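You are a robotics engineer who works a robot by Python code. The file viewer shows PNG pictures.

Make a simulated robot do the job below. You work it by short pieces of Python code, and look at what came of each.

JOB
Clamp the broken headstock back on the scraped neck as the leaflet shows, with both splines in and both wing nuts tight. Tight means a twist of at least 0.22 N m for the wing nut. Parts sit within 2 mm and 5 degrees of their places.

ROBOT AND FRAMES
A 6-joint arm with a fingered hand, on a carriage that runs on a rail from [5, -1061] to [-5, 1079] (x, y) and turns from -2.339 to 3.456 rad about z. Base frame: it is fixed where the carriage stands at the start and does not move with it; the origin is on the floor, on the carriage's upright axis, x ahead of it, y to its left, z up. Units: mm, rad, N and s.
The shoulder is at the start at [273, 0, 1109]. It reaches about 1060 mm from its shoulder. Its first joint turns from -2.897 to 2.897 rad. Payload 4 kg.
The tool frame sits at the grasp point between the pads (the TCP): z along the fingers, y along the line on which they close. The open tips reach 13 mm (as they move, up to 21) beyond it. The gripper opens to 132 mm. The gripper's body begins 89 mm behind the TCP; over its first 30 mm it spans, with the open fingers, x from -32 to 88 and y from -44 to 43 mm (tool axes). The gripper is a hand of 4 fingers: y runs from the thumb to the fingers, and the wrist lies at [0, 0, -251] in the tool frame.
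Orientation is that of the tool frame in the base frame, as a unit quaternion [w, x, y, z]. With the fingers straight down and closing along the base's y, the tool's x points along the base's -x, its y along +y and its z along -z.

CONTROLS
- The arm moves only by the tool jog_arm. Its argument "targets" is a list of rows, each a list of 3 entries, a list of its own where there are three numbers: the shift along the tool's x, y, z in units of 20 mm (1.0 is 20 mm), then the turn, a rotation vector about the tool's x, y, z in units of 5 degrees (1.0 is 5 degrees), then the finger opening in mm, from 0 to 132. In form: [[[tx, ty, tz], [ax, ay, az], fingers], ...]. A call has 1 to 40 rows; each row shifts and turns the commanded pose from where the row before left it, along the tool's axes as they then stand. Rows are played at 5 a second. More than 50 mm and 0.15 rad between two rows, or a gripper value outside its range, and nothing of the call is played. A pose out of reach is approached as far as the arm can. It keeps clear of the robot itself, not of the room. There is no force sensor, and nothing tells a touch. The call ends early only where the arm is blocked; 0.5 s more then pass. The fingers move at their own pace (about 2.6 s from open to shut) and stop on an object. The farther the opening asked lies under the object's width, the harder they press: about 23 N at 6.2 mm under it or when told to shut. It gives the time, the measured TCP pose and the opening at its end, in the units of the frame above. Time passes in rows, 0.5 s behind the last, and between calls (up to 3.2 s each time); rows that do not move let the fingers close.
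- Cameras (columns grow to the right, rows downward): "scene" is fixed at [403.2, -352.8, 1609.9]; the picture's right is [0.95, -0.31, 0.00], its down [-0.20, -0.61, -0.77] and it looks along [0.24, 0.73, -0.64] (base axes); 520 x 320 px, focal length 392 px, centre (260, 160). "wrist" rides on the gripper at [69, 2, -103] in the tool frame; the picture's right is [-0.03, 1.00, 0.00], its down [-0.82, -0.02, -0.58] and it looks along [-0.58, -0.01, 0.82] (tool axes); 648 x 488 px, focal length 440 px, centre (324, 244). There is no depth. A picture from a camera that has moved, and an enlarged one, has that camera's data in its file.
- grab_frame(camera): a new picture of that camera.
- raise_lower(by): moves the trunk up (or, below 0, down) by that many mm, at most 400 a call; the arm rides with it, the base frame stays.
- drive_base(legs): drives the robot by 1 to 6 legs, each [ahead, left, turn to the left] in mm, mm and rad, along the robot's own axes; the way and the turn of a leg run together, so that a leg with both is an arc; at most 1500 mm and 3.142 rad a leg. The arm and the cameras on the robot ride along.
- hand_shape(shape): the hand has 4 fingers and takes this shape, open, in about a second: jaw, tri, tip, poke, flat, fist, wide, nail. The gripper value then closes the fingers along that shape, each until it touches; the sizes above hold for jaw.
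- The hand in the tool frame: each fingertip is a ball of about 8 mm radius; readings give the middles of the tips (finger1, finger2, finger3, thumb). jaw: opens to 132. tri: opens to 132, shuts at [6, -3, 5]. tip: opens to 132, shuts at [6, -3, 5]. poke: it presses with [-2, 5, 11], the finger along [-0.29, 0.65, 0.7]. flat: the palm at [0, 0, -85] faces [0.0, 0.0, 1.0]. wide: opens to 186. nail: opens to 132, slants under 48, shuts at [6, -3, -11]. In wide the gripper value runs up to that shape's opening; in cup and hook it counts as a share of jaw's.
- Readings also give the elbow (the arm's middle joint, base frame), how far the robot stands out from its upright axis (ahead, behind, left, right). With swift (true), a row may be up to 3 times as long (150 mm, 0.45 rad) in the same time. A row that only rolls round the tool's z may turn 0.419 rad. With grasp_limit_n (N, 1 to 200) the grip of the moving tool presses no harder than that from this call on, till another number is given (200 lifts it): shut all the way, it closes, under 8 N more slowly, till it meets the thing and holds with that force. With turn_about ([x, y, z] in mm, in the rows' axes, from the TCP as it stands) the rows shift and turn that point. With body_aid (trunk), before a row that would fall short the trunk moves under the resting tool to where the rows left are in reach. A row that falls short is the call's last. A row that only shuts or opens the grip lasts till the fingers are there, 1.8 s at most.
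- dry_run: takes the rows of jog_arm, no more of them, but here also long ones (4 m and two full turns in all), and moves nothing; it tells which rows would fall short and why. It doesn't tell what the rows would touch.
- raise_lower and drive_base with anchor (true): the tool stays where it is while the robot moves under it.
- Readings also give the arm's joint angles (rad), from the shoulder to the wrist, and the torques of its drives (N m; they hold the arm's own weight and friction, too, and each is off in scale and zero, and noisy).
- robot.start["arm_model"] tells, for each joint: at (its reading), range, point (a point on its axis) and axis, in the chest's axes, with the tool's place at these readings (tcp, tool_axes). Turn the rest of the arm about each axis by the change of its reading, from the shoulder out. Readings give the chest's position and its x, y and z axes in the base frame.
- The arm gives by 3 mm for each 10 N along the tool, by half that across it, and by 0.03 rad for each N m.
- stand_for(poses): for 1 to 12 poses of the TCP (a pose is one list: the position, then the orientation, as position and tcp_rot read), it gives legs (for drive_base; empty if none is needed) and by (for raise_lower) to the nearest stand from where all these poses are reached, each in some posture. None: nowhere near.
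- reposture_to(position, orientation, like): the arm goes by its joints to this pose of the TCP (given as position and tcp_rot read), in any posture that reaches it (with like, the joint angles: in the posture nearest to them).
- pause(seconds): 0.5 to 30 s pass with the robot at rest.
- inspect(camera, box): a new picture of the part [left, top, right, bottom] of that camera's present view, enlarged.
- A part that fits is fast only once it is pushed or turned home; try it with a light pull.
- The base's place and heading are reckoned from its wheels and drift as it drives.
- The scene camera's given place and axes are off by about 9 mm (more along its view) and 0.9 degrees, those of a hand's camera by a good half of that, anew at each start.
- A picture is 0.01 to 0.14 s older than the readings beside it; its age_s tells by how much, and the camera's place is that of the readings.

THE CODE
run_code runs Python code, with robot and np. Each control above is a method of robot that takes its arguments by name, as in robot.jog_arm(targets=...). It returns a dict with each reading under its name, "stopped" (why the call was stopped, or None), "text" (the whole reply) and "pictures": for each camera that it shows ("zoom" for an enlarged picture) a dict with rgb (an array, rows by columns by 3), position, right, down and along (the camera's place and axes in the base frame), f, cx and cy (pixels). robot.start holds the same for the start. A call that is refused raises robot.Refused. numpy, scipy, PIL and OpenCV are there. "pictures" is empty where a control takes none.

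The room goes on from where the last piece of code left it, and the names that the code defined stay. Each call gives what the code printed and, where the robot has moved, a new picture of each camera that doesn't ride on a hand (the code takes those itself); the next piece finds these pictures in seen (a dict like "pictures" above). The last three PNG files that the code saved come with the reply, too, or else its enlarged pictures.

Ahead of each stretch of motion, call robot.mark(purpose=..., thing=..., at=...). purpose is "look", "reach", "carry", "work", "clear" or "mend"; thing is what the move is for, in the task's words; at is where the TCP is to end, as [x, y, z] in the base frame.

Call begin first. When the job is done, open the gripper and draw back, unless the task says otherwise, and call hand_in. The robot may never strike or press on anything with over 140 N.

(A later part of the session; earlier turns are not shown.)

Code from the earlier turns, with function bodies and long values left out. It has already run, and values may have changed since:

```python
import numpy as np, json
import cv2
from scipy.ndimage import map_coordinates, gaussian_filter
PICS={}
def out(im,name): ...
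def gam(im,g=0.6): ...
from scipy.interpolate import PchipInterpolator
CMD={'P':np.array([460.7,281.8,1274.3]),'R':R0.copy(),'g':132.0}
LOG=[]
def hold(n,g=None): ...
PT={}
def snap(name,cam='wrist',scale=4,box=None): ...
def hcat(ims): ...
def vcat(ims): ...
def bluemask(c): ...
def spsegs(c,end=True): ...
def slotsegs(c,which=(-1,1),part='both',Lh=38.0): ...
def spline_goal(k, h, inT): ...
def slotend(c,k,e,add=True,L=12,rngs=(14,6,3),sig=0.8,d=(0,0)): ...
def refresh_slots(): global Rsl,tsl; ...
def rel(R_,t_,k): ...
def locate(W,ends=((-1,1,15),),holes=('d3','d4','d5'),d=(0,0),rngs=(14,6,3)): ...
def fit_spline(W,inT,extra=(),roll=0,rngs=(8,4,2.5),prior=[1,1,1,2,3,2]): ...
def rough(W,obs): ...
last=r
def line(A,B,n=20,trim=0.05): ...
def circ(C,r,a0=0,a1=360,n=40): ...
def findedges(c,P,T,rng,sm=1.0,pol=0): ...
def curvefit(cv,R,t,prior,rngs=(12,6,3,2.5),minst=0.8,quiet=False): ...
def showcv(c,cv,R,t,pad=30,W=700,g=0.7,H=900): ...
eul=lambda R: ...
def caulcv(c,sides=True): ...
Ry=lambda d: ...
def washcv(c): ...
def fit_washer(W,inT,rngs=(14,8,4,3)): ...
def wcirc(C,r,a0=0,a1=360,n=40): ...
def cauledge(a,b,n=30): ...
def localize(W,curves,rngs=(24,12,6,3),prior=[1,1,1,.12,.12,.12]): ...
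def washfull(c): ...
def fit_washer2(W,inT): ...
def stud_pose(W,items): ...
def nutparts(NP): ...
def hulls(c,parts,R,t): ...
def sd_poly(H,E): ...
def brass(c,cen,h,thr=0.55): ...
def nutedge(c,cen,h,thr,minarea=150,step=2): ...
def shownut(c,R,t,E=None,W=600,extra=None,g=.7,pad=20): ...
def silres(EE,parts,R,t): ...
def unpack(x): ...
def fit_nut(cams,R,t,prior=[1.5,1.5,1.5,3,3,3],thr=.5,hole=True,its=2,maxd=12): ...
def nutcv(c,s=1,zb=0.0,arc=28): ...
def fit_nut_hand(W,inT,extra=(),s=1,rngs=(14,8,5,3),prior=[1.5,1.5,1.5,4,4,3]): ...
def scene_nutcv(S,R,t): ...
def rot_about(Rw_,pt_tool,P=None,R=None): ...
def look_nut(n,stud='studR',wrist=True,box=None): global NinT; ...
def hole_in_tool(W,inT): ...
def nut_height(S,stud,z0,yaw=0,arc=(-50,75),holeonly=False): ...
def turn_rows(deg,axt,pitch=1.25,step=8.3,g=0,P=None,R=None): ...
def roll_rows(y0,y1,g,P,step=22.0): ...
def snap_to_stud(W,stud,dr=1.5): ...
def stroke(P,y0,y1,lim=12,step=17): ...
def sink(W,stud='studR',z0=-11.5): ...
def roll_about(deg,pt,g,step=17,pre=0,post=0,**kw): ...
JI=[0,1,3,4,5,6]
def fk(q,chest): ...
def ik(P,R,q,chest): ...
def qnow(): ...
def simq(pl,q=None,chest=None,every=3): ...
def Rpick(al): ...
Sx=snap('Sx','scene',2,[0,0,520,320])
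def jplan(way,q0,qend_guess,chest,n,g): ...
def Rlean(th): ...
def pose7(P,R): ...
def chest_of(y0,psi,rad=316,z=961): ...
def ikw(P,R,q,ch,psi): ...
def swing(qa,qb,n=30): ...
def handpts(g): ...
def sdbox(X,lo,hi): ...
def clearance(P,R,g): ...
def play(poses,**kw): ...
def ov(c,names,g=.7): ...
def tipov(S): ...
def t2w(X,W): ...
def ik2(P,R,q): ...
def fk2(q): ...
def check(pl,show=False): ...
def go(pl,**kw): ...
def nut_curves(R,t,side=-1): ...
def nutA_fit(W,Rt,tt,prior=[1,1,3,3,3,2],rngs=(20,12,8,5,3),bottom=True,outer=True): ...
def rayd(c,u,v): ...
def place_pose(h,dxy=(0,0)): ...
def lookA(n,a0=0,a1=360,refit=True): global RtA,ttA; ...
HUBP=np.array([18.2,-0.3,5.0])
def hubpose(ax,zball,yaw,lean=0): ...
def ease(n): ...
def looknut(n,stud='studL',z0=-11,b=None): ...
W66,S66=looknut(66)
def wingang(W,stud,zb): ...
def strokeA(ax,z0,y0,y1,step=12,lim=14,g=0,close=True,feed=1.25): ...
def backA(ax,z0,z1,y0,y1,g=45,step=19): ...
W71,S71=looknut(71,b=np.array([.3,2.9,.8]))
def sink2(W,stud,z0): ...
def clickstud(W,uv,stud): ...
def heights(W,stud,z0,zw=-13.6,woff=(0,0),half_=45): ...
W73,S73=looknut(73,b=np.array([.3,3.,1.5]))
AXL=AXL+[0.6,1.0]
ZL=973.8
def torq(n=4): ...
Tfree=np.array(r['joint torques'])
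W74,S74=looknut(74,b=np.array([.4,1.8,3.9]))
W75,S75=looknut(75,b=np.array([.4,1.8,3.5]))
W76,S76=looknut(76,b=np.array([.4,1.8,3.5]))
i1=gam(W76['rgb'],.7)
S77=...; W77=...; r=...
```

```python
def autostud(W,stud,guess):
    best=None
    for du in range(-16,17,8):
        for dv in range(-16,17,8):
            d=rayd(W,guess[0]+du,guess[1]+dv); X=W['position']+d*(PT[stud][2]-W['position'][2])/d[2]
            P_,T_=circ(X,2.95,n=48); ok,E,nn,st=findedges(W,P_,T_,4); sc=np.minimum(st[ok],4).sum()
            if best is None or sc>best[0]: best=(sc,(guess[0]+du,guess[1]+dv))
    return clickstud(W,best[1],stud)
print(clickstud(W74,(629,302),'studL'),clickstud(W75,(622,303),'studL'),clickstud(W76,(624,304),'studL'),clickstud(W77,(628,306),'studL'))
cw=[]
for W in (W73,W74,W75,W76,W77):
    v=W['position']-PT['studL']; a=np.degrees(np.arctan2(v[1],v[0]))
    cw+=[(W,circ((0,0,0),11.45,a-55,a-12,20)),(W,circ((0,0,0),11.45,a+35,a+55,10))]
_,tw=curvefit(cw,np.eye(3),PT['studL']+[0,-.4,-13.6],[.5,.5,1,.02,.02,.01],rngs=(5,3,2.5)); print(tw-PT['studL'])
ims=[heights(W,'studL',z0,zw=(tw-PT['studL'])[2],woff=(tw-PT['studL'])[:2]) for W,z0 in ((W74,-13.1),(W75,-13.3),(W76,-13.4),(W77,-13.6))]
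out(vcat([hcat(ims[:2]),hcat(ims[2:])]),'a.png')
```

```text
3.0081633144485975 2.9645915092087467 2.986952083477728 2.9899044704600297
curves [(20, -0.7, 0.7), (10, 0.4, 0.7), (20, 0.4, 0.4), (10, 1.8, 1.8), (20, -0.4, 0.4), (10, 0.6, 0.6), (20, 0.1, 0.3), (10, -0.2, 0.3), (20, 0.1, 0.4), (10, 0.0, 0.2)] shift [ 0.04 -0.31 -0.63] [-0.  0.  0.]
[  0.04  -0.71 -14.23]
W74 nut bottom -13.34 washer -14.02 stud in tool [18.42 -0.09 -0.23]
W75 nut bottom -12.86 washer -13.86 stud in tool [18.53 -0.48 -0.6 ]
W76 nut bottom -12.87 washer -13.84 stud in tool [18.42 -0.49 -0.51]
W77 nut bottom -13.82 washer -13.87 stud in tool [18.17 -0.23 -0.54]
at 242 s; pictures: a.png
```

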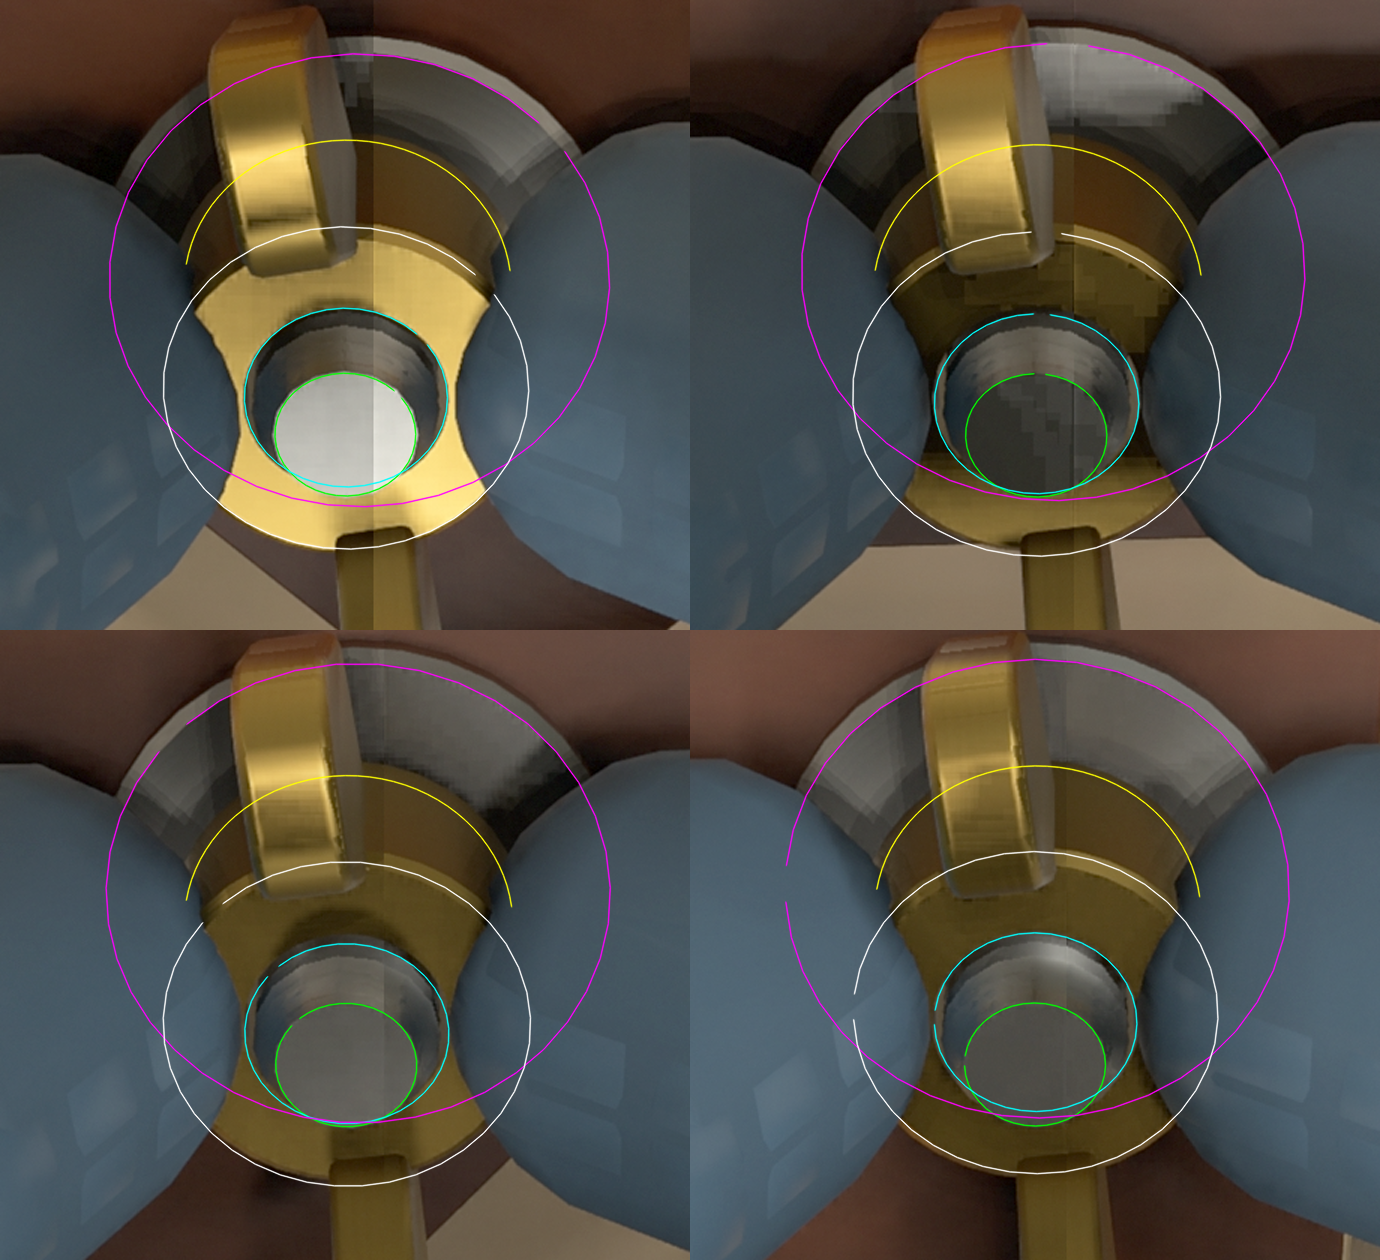

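```python
robot.mark(purpose='work',thing='second wing nut',at=[float(x) for x in hubpose(AXL,ZL,68)[0]])
r=backA(AXL,ZL,ZL,-269,68,g=44); print(r['joint torques'])
W78,S78=looknut(78,b=np.array([.3,1.8,3.5])); i1=gam(W78['rgb'],.7)
r=strokeA(AXL,ZL,68,-2,lim=200,step=8.2,feed=0); yaw=-2
W79,S79=looknut(79,b=np.array([.3,1.8,3.]))
out(cv2.resize(hcat([i1,gam(W79['rgb'],.7)]),None,fx=.55,fy=.55,interpolation=cv2.INTER_AREA),'a.png')
```

```text
rows 21 qmin [ 0.81  0.19  1.89 -0.    0.96 -2.92] qmax [0.88 0.26 2.   0.   0.99 2.96] step [0.01 0.01 0.02 0.   0.   0.33] end [ 0.81  0.23  1.93 -0.    0.97 -2.92] clear (-2.0, 'caul') at 0
t=247.6 stop=None P=[709.4 203.  982.8] dP=[-0.83  0.8   4.  ] dR=[-0.03 -0.16  0.4 ] w=43.8 q=[0.805, 0.229, 0.0, 1.934, -0.002, 0.979, -2.923]
[[17.8, 29.8, 5.1], [-18.7, 30.4, 5.3], [-18.2, -30.1, 5.4], [18.7, -29.8, 5.4]]
[-0.37, -16.66, -0.37, -8.09, -0.03, 0.09, 0.12]
read-cmd [0.24 0.71 3.76]
rows 13 qmin [ 0.81  0.23  1.89 -0.    0.97 -2.92] qmax [ 0.84  0.26  1.93  0.    0.99 -1.73] step [0.   0.   0.01 0.   0.   0.13] end [ 0.84  0.26  1.89  0.    0.99 -1.73] clear (-6.8, 'stud') at 6
t=251.8 stop=None P=[722.2 186.5 982.1] dP=[0.31 1.62 3.3 ] dR=[ 0.23  0.11 -0.29] w=8.4 q=[0.838, 0.262, 0.0, 1.887, 0.003, 0.995, -1.726]
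[[18.3, 11.9, 4.0], [-17.8, 4.9, 3.7], [-17.2, -4.2, 3.8], [17.4, -13.4, 3.9]] [1.53, -18.53, -0.37, -9.44, -0.91, -0.66, -0.1]
read-cmd [0.22 0.7  3.88]
at 252 s; pictures: scene, b.png, a.png
```

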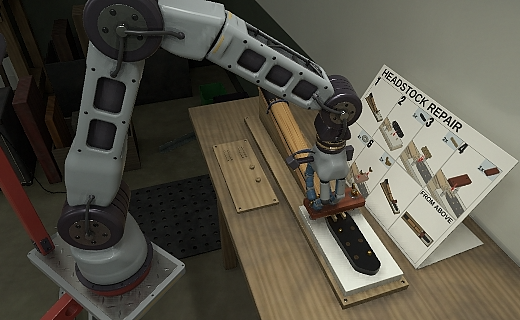

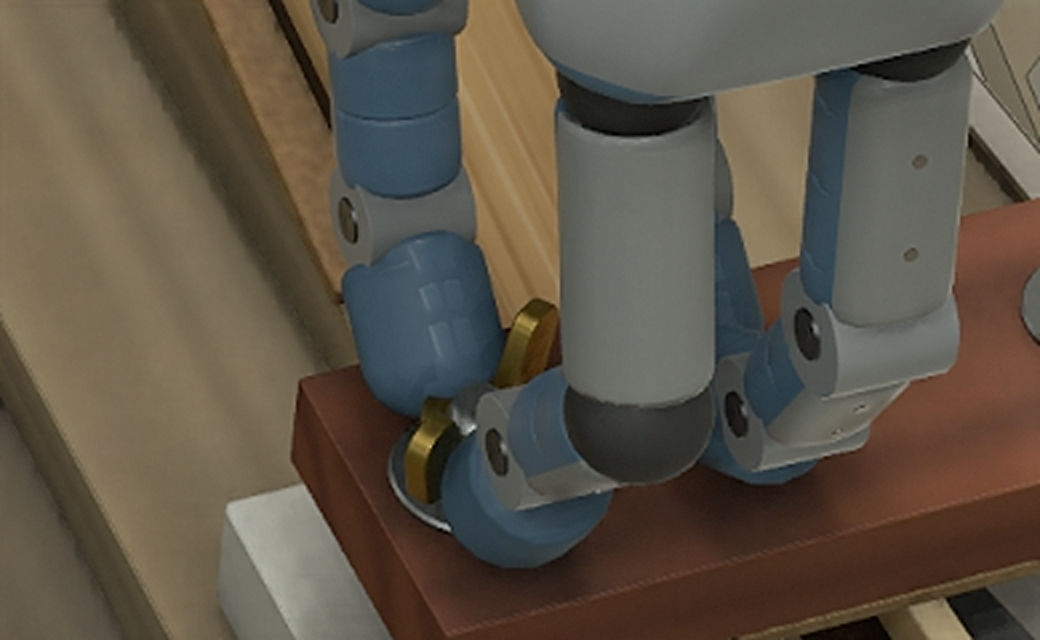

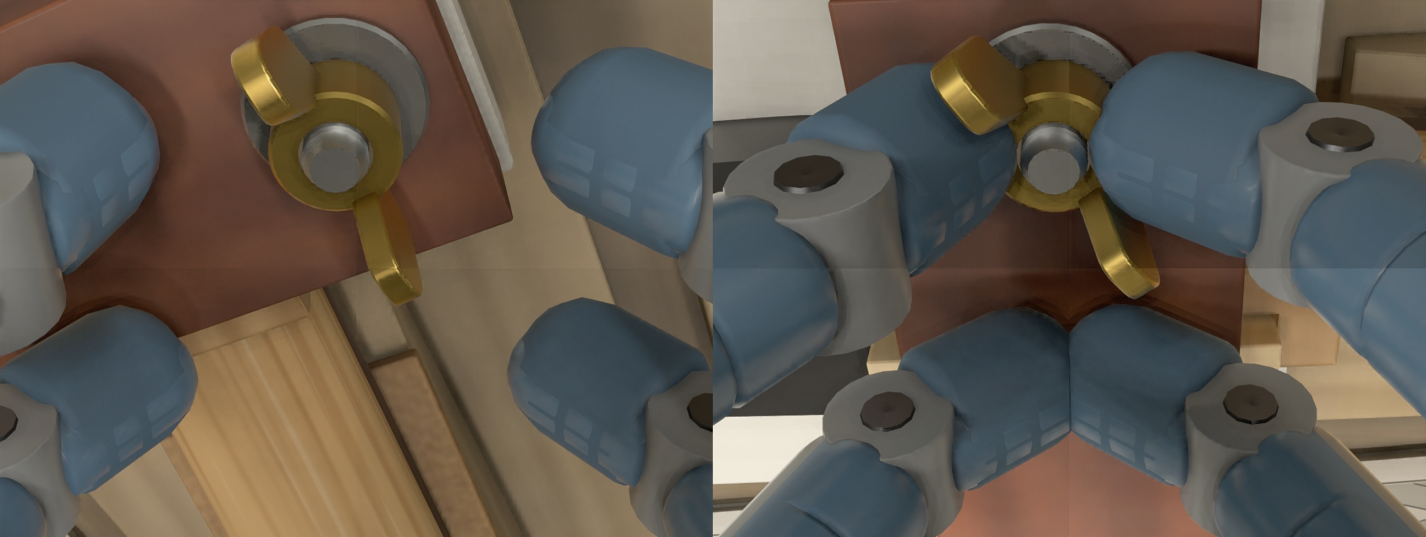

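```python
def twist(rd,tau=None,base=np.array([-0.4,-17.0,-8.0,0.0,0.03,0.06]),sig=np.array([.6,1.0,.6,.15,.15,.04])):
    q=np.array(rd['joint angles'])[JI]; tau=np.array(rd['joint torques'] if tau is None else tau)[JI]-base
    p_,R_,J=fk(q,np.zeros(3)); c=p_+R_@HUBP
    A=np.array([np.r_[np.cross(a,(c-o)/1000),a] for o,a in J])
    pri=np.array([30,30,30,.1,.1,2.]); H=A.T@(A/sig[:,None]**2)+np.diag(1/pri**2); w=np.linalg.solve(H,A.T@(tau/sig**2))
    return np.r_[R_.T@w[:3],-w[5]]
for l in LOG[-17:]:
    rd=l[3]; print(rd['t'],l[2],rd['joint torques'],'F tool, twist cw',twist(rd))
```

```text
185.7 0 [-0.43, -9.54, -0.65, -7.21, 0.2, -0.21, 0.02] F tool, twist cw [ 1.86  1.48 20.77 -0.09]
187.6 46 [-0.47, -9.31, -0.25, -7.55, 0.15, -0.17, 0.06] F tool, twist cw [ 2.14  1.28 21.22 -0.05]
191.2 46 [-0.17, -17.22, -0.24, -8.07, -0.03, -0.05, 0.05] F tool, twist cw [ 0.15 -0.32 -0.07 -0.  ]
199.1 0 [0.72, -17.58, -0.67, -7.96, -0.33, 0.27, 0.04] F tool, twist cw [ 1.47  1.3  -1.13 -0.04]
205.0 45 [-0.79, -16.35, -0.44, -8.21, -0.09, 0.07, 0.1] F tool, twist cw [ 0.12 -0.    0.08  0.04]
206.9 0 [-0.97, -16.54, -0.42, -8.92, 0.05, -0.56, 0.11] F tool, twist cw [-0.83 -2.24  0.53  0.09]
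213.4 0 [0.77, -17.57, -0.51, -11.51, -0.78, -1.93, -0.03] F tool, twist cw [ 4.44 -6.96 -0.76  0.03]
218.8 46 [-0.34, -16.88, -0.26, -7.69, -0.04, -0.05, 0.09] F tool, twist cw [ 0.16 -0.29  0.83  0.03]
226.3 0 [0.79, -15.3, -0.44, -6.65, -0.69, 0.59, 0.13] F tool, twist cw [2.85 2.53 2.21 0.02]
231.3 44 [-0.87, -16.91, -0.45, -8.15, 0.08, -0.04, 0.12] F tool, twist cw [0.01 0.56 0.06 0.05]
232.0 38 [-0.5, -17.45, -0.38, -7.76, -0.01, 0.03, 0.01] F tool, twist cw [ 0.14  0.01 -0.03 -0.05]
236.1 0 [0.55, -17.22, -0.63, -9.41, -0.68, -0.31, 0.18] F tool, twist cw [-1.88  2.87 -1.44  0.06]
238.0 0 [1.73, -17.3, -0.67, -9.35, -0.68, -0.47, 0.11] F tool, twist cw [ 1.15  4.03 -1.07 -0.02]
240.0 0 [2.23, -17.38, -0.77, -9.05, -1.02, 0.16, 0.1] F tool, twist cw [ 2.81  4.26 -2.43 -0.04]
241.7 0 [1.31, -18.31, -0.46, -8.51, -0.89, 0.29, 0.05] F tool, twist cw [ 3.64  1.74 -2.89 -0.04]
247.6 44 [-0.37, -16.66, -0.37, -8.09, -0.03, 0.09, 0.12] F tool, twist cw [ 0.22  0.1  -0.01  0.06]
251.8 0 [1.53, -18.53, -0.37, -9.44, -0.91, -0.66, -0.1] F tool, twist cw [-2.02 -4.32 -1.82 -0.08]
at 252 s; pictures: none, as the robot has not moved
```

```python
def creep(ax,z,yaw,d,thr,nmax,ymin):
    for i in range(nmax):
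        y1=max(yaw-d,ymin)
        n=int(np.ceil((yaw-y1)/8.2+1)); u=np.cumsum(np.minimum(1,np.minimum((np.arange(n)+1)/2,(n-np.arange(n))/2))); u/=u[-1]
        r=play([(*hubpose(ax,z,yaw+(y1-yaw)*s),0) for s in u],grasp_limit_n=200); yaw=y1
        w=twist(r,base=BASE); print('  yaw',yaw,r['joint torques'],'F, twist',w,r['fingertips'][0],r['fingertips'][3])
        if w[3]>thr or yaw<=ymin: break
    return yaw
BASE=np.array([-0.4,-17.0,-8.0,0.0,0.03,0.06])
robot.mark(purpose='work',thing='second wing nut',at=[float(x) for x in hubpose(AXL,ZL,-120)[0]])
yaw=creep(AXL,ZL,yaw,40,0.12,3,-269)
W80,S80=looknut(80,b=np.array([.3,1.8,3.]))
```

```text
t=253.4 stop=None P=[718.  175.9 981.3] dP=[0.58 2.64 2.5 ] dR=[ 0.07 -0.15 -0.09] w=8.4 q=[0.86, 0.257, 0.0, 1.894, 0.0, 0.99, -1.052]
  yaw -42 [1.8, -17.93, -0.76, -8.82, -0.96, -0.13, 0.0] F, twist [-2.83 -3.53 -1.75  0.01] [17.5, 11.4, 5.4] [19.2, -12.8, 4.6]
t=255.0 stop=None P=[707.3 168.5 981.3] dP=[0.78 1.27 2.5 ] dR=[-0.31 -0.18 -0.46] w=8.4 q=[0.876, 0.236, 0.0, 1.922, -0.003, 0.981, -0.365]
  yaw -82 [2.0, -17.52, -0.37, -8.98, -1.09, 0.02, 0.13] F, twist [-5.01 -1.68 -2.01  0.1 ] [18.0, 10.9, 4.5] [19.2, -12.8, 4.6]
t=256.6 stop=None P=[696.4 169.8 981.2] dP=[2.1  0.18 2.4 ] dR=[-0.3  -0.17 -0.  ] w=8.3 q=[0.88, 0.211, 0.0, 1.958, -0.003, 0.967, 0.325]
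  yaw -122 [2.01, -16.39, -0.74, -8.91, -0.88, -0.25, 0.16] F, twist [-3.95  2.67 -0.08  0.05] [18.0, 10.9, 4.5] [19.2, -12.8, 4.6]
read-cmd [ 1.34 -0.04  3.45]
at 257 s; pictures: scene, a.png, b.png
```

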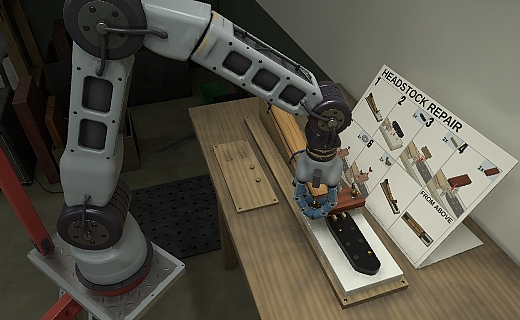

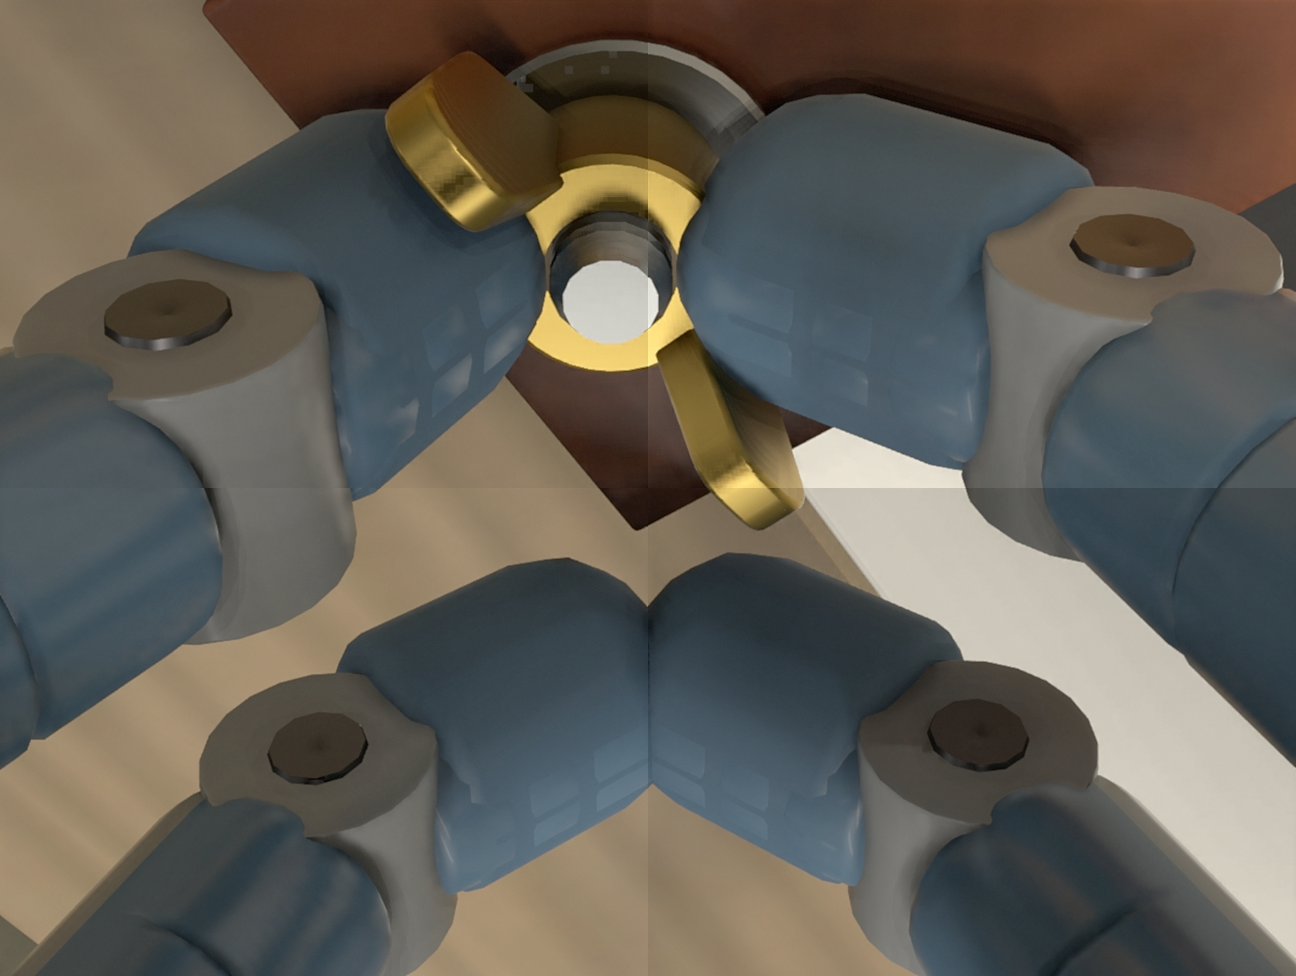

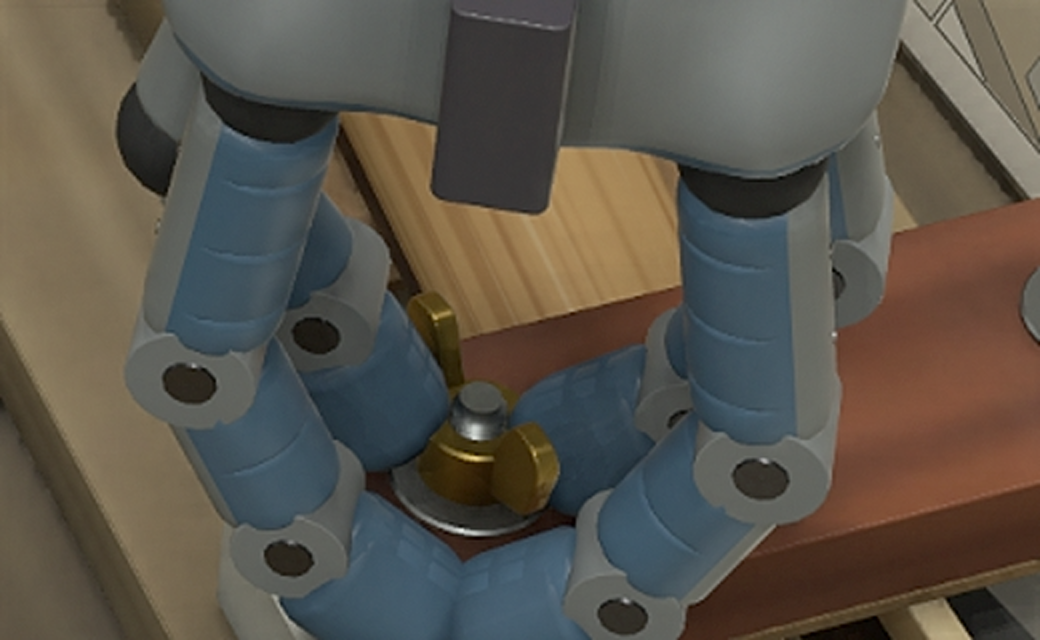

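```python
def reg(A,B,box):
    l,t,r_,b=box; a=cv2.cvtColor(A['rgb'],cv2.COLOR_RGB2GRAY).astype(np.float32); bb=cv2.cvtColor(B['rgb'],cv2.COLOR_RGB2GRAY).astype(np.float32)
    a=np.log(gaussian_filter(a,.8)+5); bb=np.log(gaussian_filter(bb,.8)+5)
    M=cv2.matchTemplate(bb[max(t-5,0):b+5,l-5:r_+5].astype(np.float32),a[t:b,l:r_].astype(np.float32),cv2.TM_CCOEFF_NORMED); y,x=np.unravel_index(M.argmax(),M.shape)
    sub=lambda v,i: 0 if i in (0,len(v)-1) else (v[i-1]-v[i+1])/(2*(v[i-1]-2*v[i]+v[i+1]))
    return round(x+sub(M[y],x)-5,2),round(y+sub(M[:,x],y)-5,2),round(float(M.max()),2)
for S in (S71,S77,S80): print(S['name'],reg(S66,S,(205,255,245,272)),reg(S66,S,(420,300,500,314)),reg(S66,S,(455,100,510,150)))
print(clickstud(W80,(610,302),'studL'))
out(hcat([heights(W80,'studL',-14.4,zw=-14.2,woff=(0.04,-.7)),vcat([cv2.resize(gam(S['rgb'][180:290,180:300],.7),None,fx=3.2,fy=3.2,interpolation=cv2.INTER_CUBIC) for S in (S78,S80)])]),'a.png')
```

```text
S71 (np.float64(-0.04), np.float64(0.01), 0.99) (np.float64(-0.0), np.float64(0.03), 1.0) (np.int64(5), np.int64(5), 0.75)
S77 (np.float64(-0.26), np.float64(0.2), 0.93) (np.float64(-0.02), np.float64(0.02), 1.0) (np.float64(1.89), np.float64(-1.09), 0.11)
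S80 (np.float64(-0.81), np.float64(0.14), 0.82) (np.float64(-0.02), np.float64(-0.03), 1.0) (np.float64(2.01), np.float64(-1.11), 0.08)
2.9775959900403564
W80 nut bottom -14.39 washer -13.55 stud in tool [18.94 -1.23 -1.06]
at 257 s; pictures: a.png
```

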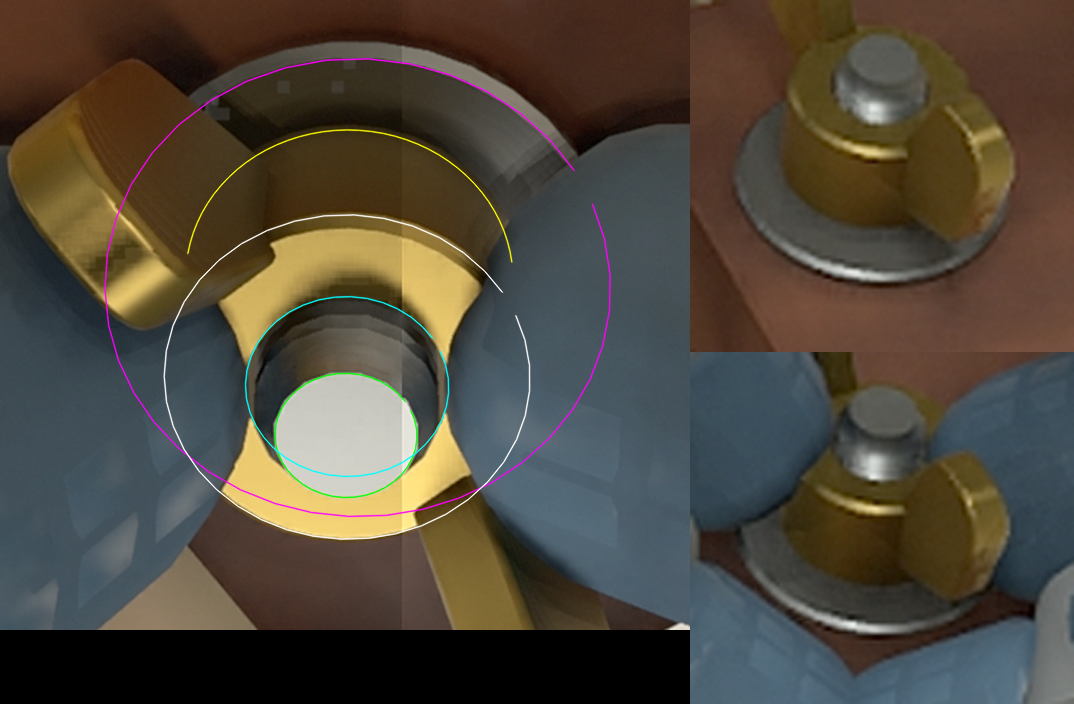

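```python
robot.mark(purpose='work',thing='second wing nut',at=[float(x) for x in hubpose(AXL,ZL,-230)[0]])
yaw=creep(AXL,ZL,yaw,37,0.14,4,-269)
W81,S81=looknut(81,b=np.array([.3,1.8,3.]))
```

```text
t=258.1 stop=None P=[687.2 180.  982. ] dP=[0.39 1.59 3.2 ] dR=[-0.2  -0.15 -0.13] w=8.4 q=[0.864, 0.192, 0.0, 1.984, -0.005, 0.962, 0.99]
  yaw -159 [0.2, -16.67, -1.0, -8.42, -0.49, -0.02, 0.07] F, twist [-0.88  1.9  -0.16 -0.03] [18.0, 10.9, 4.5] [18.3, -12.9, 3.8]
t=259.7 stop=None P=[686.4 191.3 986.9] dP=[0.28 1.36 8.1 ] dR=[-0.21 -0.67  0.13] w=6.8 q=[0.84, 0.175, 0.0, 1.99, -0.003, 0.965, 1.655]
  yaw -196 [0.33, -8.51, -0.23, -4.86, -0.29, -0.48, 0.12] F, twist [ 3.58  1.27 15.29  0.04] [18.0, 8.2, 3.9] [16.5, -3.8, 0.2]
t=261.2 stop=None P=[692.7 200.6 988.4] dP=[0.2  1.03 9.6 ] dR=[-0.41 -0.56 -0.23] w=6.8 q=[0.815, 0.183, 0.0, 1.979, -0.003, 0.969, 2.33]
  yaw -233 [1.7, -9.08, -0.49, -4.47, -1.13, -0.77, 0.14] F, twist [ 6.96  1.4  16.    0.05] [18.0, 8.2, 3.9] [16.5, -3.8, 0.2]
t=262.8 stop=None P=[703.  204.7 986.9] dP=[-0.08  1.3   8.1 ] dR=[-0.4  -0.41 -0.03] w=6.8 q=[0.801, 0.206, 0.0, 1.946, -0.007, 0.981, 2.971]
  yaw -269 [3.28, -9.78, -0.48, -4.42, -1.5, -0.55, 0.14] F, twist [ 8.42 -1.16 14.56  0.1 ] [18.0, 8.2, 3.9] [15.4, -4.7, -0.6]
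read-cmd [ 1.54  2.36 10.97]
at 263 s; pictures: scene, a.png, b.png
```

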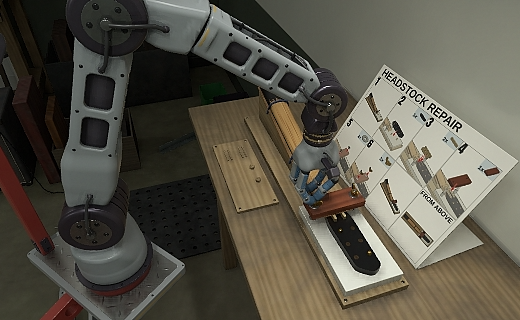

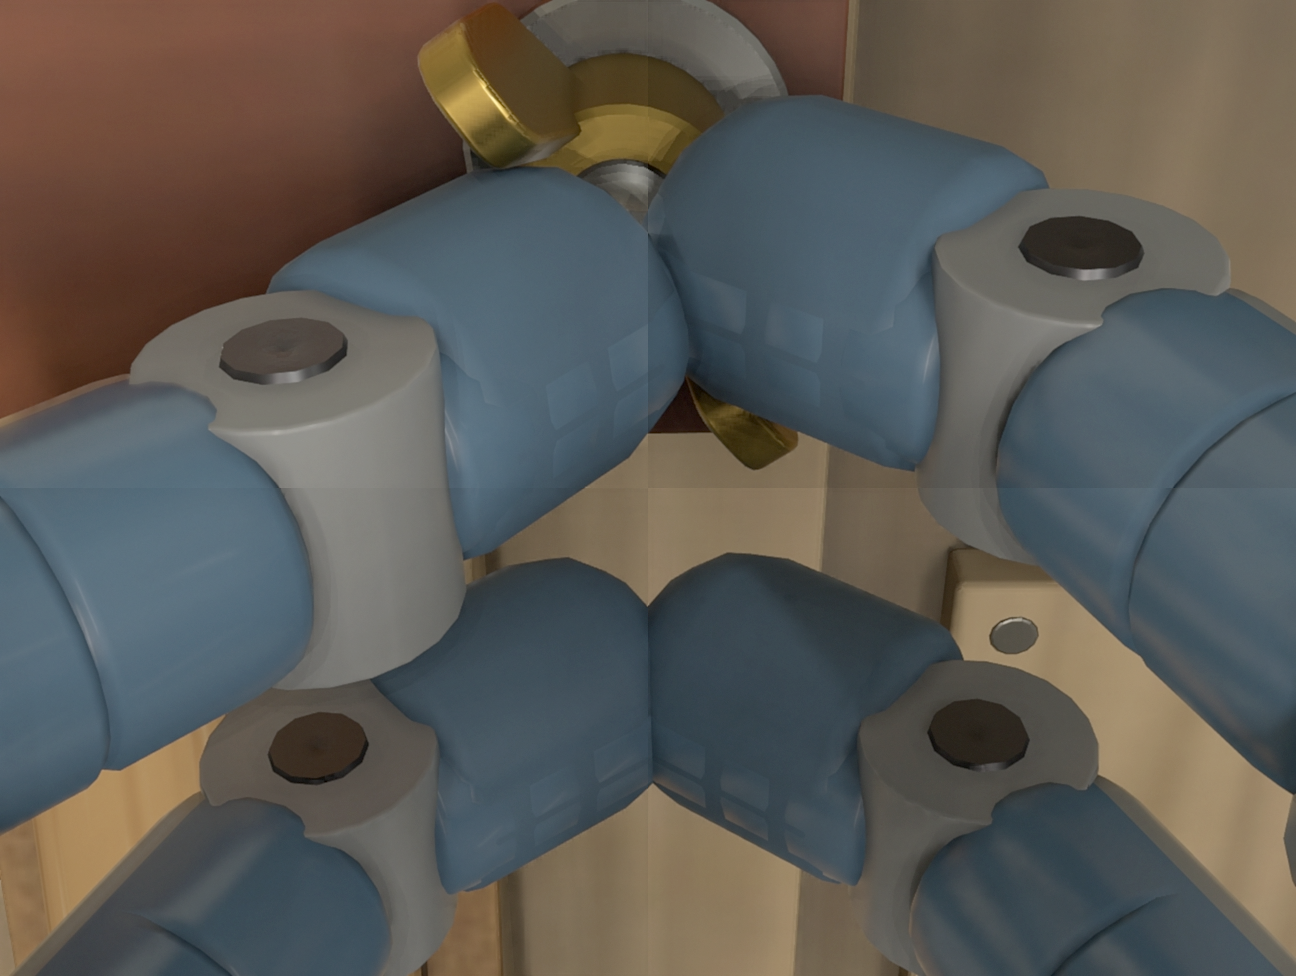

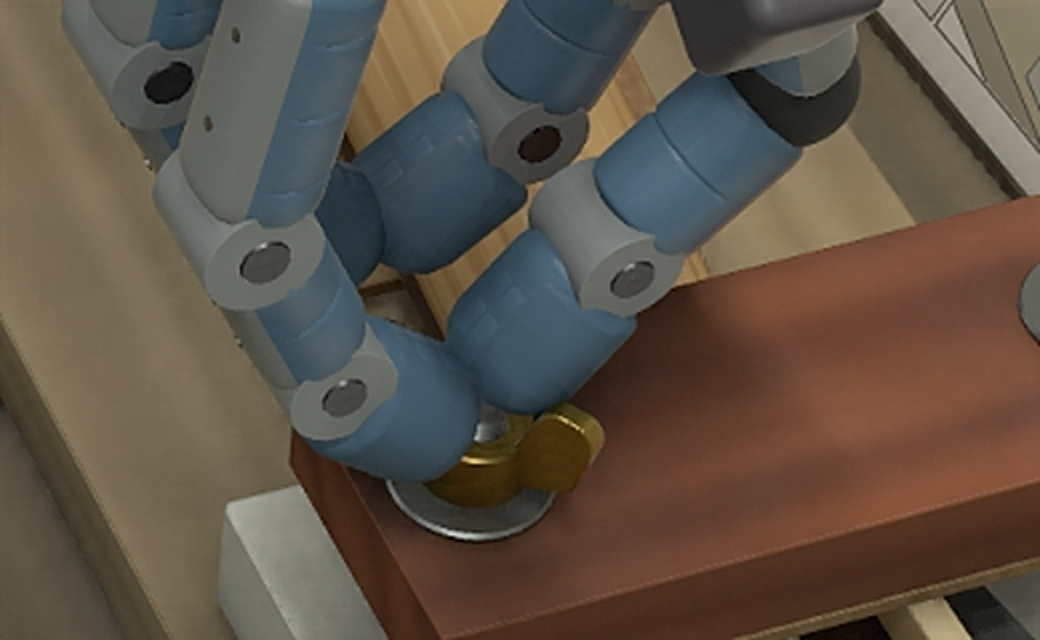

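```python
robot.mark(purpose='mend',thing='grip on the second wing nut',at=[float(x) for x in CMD['P']])
r=play(hold(1,44)); print(r['joint torques'],r['fingertips'])
W82,S82=looknut(82,b=np.array([.3,1.8,3.5]))
S82c=snap('S82c','scene',box=[295,175,375,215])
print([k for k in PICS if k.startswith('S')][-40:])
a=S82c['rgb']; ref=Sx['rgb'][175*8:215*8,295*8:375*8]
out(cv2.resize(vcat([gam(a,.8),gam(ref,.8)]),None,fx=2,fy=2,interpolation=cv2.INTER_CUBIC),'b.png')
for S in (S81,S82): print(S['name'],'washer',reg(S66,S,(205,255,275,272)),'caul front edge',reg(S66,S,(420,300,500,314)),'caul left corner',reg(S66,S,(140,215,160,245)),'far washer',reg(S66,S,(506,135,514,175)))
```

```text
t=263.9 stop=None P=[702.2 203.5 982. ] dP=[-0.88  0.1   3.2 ] dR=[-0.16 -0.   -0.11] w=44.2 q=[0.805, 0.215, 0.0, 1.951, -0.005, 0.976, 2.965]
[-0.51, -16.15, -0.66, -8.04, -0.05, 0.04, 0.04] [[17.9, 30.6, 6.1], [-18.5, 29.1, 5.7], [-17.5, -30.0, 5.2], [17.8, -30.9, 5.2]]
read-cmd [ 1.03 -0.66  4.35]
['S36b', 'S40', 'S42', 'SN', 'S46', 'S47', 'S48', 'S49', 'S50', 'S51', 'S52', 'SN2', 'Sx', 'S56', 'Sx2', 'S57', 'S58', 'S59', 'S60', 'S61', 'S62', 'S63', 'S66', 'S67', 'S68', 'S69', 'S70', 'S71', 'S72', 'S73', 'S74', 'S75', 'S76', 'S77', 'S78', 'S79', 'S80', 'S81', 'S82', 'S82c']
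S81 washer (np.float64(-1.64), np.float64(2.05), 0.92) caul front edge (np.float64(-0.1), np.float64(-0.19), 1.0) caul left corner (np.float64(-0.72), np.float64(3.78), 0.91) far washer (np.float64(-0.71), np.float64(-1.77), 0.92)
S82 washer (np.float64(-1.51), np.float64(2.0), 0.89) caul front edge (np.float64(-0.04), np.float64(-0.04), 1.0) caul left corner (np.float64(3.55), np.int64(-5), 0.5) far washer (np.float64(-0.25), np.float64(-0.96), 0.93)
at 264 s; pictures: scene, a.png
```

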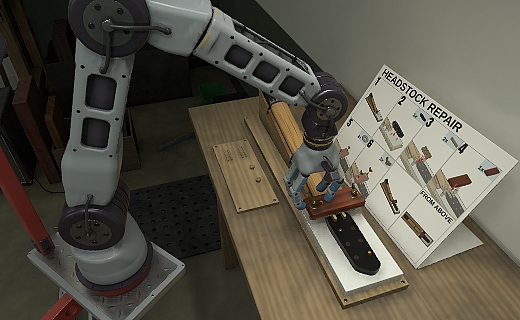

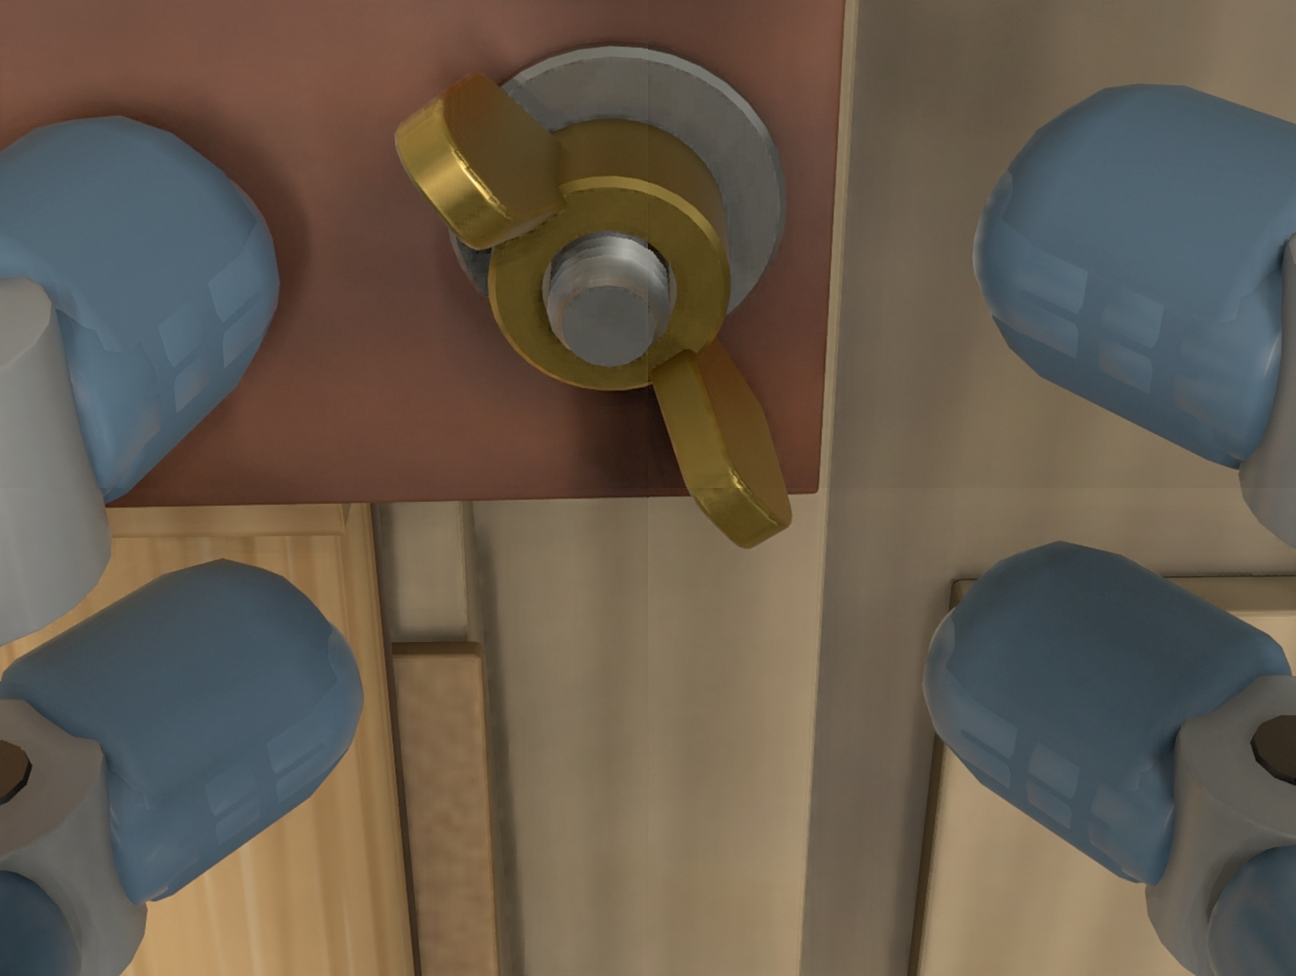

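```python
out(cv2.resize(vcat([gam(a,.8),gam(ref,.8)]),None,fx=2,fy=2,interpolation=cv2.INTER_CUBIC),'c.png')
p=robot.inspect(camera='scene',box=[340,178,366,200])['pictures']['zoom']; out(cv2.resize(gam(p['rgb'],.7),None,fx=2,fy=2,interpolation=cv2.INTER_CUBIC),'d.png')
print(clickstud(W82,(609,325),'studL')); out(heights(W82,'studL',-14.9,zw=-14.6,woff=(0.04,-.7)),'e.png')
```

```text
2.9607391476498304
W82 nut bottom -14.84 washer -14.28 stud in tool [16.91 -1.45 -0.48]
at 264 s; pictures: d.png, e.png
```

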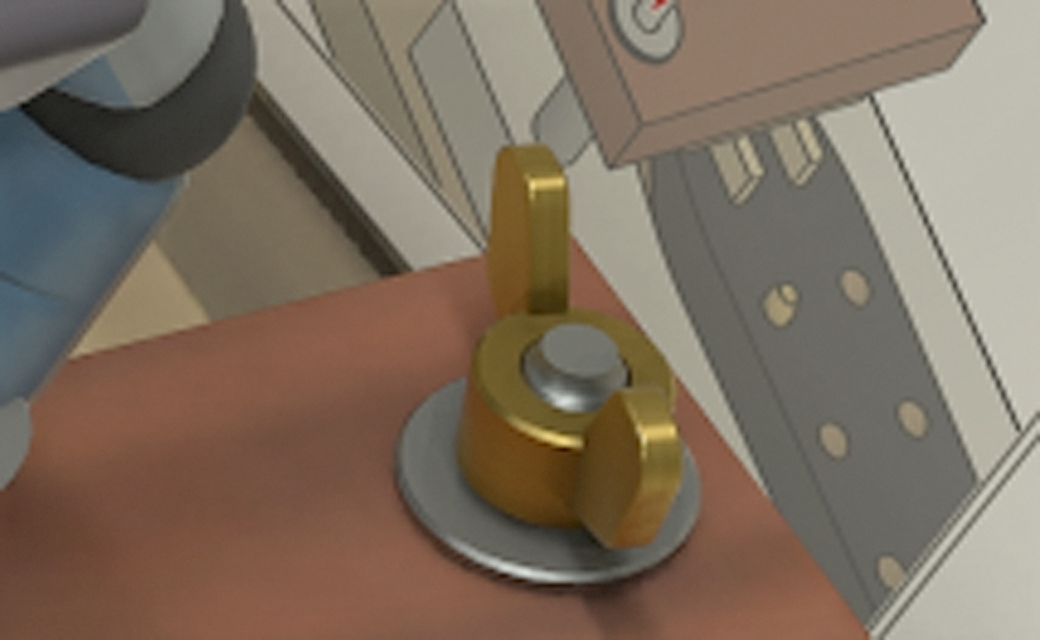

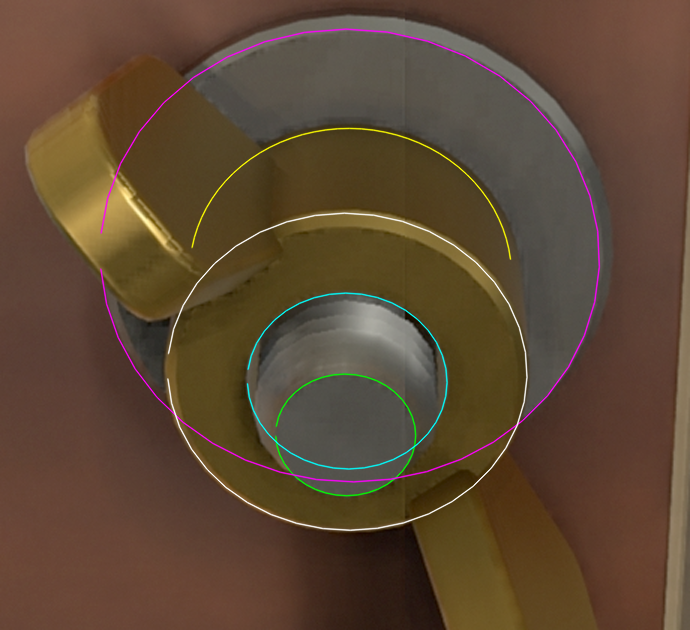

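```python
print(AXL)
AXR=np.array([804.0,186.7])
def hop(ax0,z0,y0,ax1,z1,y1,g=44,top=26,step=19):
    n=max(16,int(np.ceil(abs(y1-y0)/step+1.5))); u=ease(n); pl=[]
    for s in u:
        h=PchipInterpolator([0,.24,.5,.76,1],[z0,z0+top,z0+top+4,z0+top,z1])(s); f=np.clip((s-.17)/.66,0,1); f=f*f*(3-2*f)
        pl.append((*hubpose(ax0+(ax1-ax0)*f,float(h),y0+(y1-y0)*s),g))
    return pl
pl=hop(AXL,ZL,-269,AXR,975.5,72); check(pl,show=True)
robot.mark(purpose='reach',thing='first wing nut, on the far stud',at=[float(x) for x in pl[-1][0]])
r=go(pl,swift=True); print(r['joint torques'],r['fingertips']); TR0=np.array(r['joint torques'])[JI]
W83,S83=looknut(83,'studR',b=np.array([.3,1.2,3.5]))
```

```text
[703.69 185.21]
rows 20 qmin [ 0.77  0.16  1.53 -0.01  0.98 -2.96] qmax [0.86 0.45 1.96 0.   1.16 2.96] step [0.01 0.04 0.06 0.01 0.02 0.34] end [ 0.77  0.44  1.62  0.    1.09 -2.96] clear (-3.3, 'nutB') at 17
[700.73 203.17 982.1 ] [0.81 0.21 1.96 0.   0.98 2.83] (1.3, 'caul')
[696.24 201.82 988.46] [0.81 0.19 1.96 0.   0.99 2.57] (7.7, 'caul')
[691.35 198.59 995.52] [0.82 0.18 1.96 0.   1.   2.23] (14.7, 'caul')
[ 687.75  193.97 1001.04] [0.83 0.16 1.96 0.   1.02 1.9 ] (17.8, 'stud')
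[ 687.99  188.47 1004.41] [0.84 0.16 1.95 0.   1.03 1.56] (20.5, 'stud')
[ 693.45  182.7  1005.9 ] [0.85 0.18 1.93 0.   1.03 1.23] (21.4, 'stud')
[ 703.46  177.23 1007.09] [0.86 0.2  1.9  0.   1.05 0.9 ] (20.1, 'stud')
[ 717.18  172.65 1008.01] [0.86 0.23 1.85 0.   1.06 0.57] (17.1, 'stud')
[ 733.56  169.43 1008.59] [0.86 0.27 1.8  0.   1.08 0.25] (13.9, 'nutB')
[ 751.45  167.91 1008.8 ] [ 0.86  0.3   1.74  0.    1.09 -0.07] (5.7, 'nutB')
[ 769.59  168.27 1008.59] [ 0.85  0.34  1.69  0.    1.11 -0.38] (5.3, 'nutB')
[ 786.7   170.47 1008.  ] [ 0.84  0.38  1.63  0.    1.13 -0.7 ] (4.7, 'nutB')
[ 801.53  174.29 1007.08] [ 0.83  0.41  1.59  0.    1.14 -1.01] (4.0, 'nutB')
[ 812.94  179.35 1005.89] [ 0.82  0.44  1.55  0.    1.16 -1.32] (5.3, 'nutB')
[ 819.93  185.11 1004.42] [ 0.8   0.45  1.53  0.    1.16 -1.63] (6.0, 'nutB')
[ 821.68  190.99 1001.23] [ 0.79  0.45  1.53  0.    1.15 -1.94] (3.7, 'nutB')
[819.41 196.39 996.07] [ 0.78  0.45  1.55  0.    1.14 -2.26] (-1.5, 'nutB')
[815.53 200.79 989.49] [ 0.78  0.45  1.58  0.    1.12 -2.58] (-3.3, 'nutB')
[811.54 203.27 983.58] [ 0.77  0.44  1.6   0.    1.1  -2.83] (0.6, 'nutB')
[809.34 204.1  980.5 ] [ 0.77  0.44  1.62  0.    1.09 -2.96] (-0.3, 'caul')
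t=268.3 stop=None P=[810.2 205.3 983.6] dP=[0.86 1.2  3.1 ] dR=[-0.13  0.19  0.02] w=44.6 q=[0.773, 0.44, 0.0, 1.606, -0.003, 1.098, -2.957]
[-0.77, -22.27, -0.63, -8.01, -0.06, 0.03, 0.11] [[17.9, 30.6, 6.1], [-18.5, 29.1, 5.7], [-17.5, -30.0, 5.2], [17.5, -30.8, 4.8]]
read-cmd [1.93 0.59 4.54]
at 268 s; pictures: scene, a.png, b.png
```

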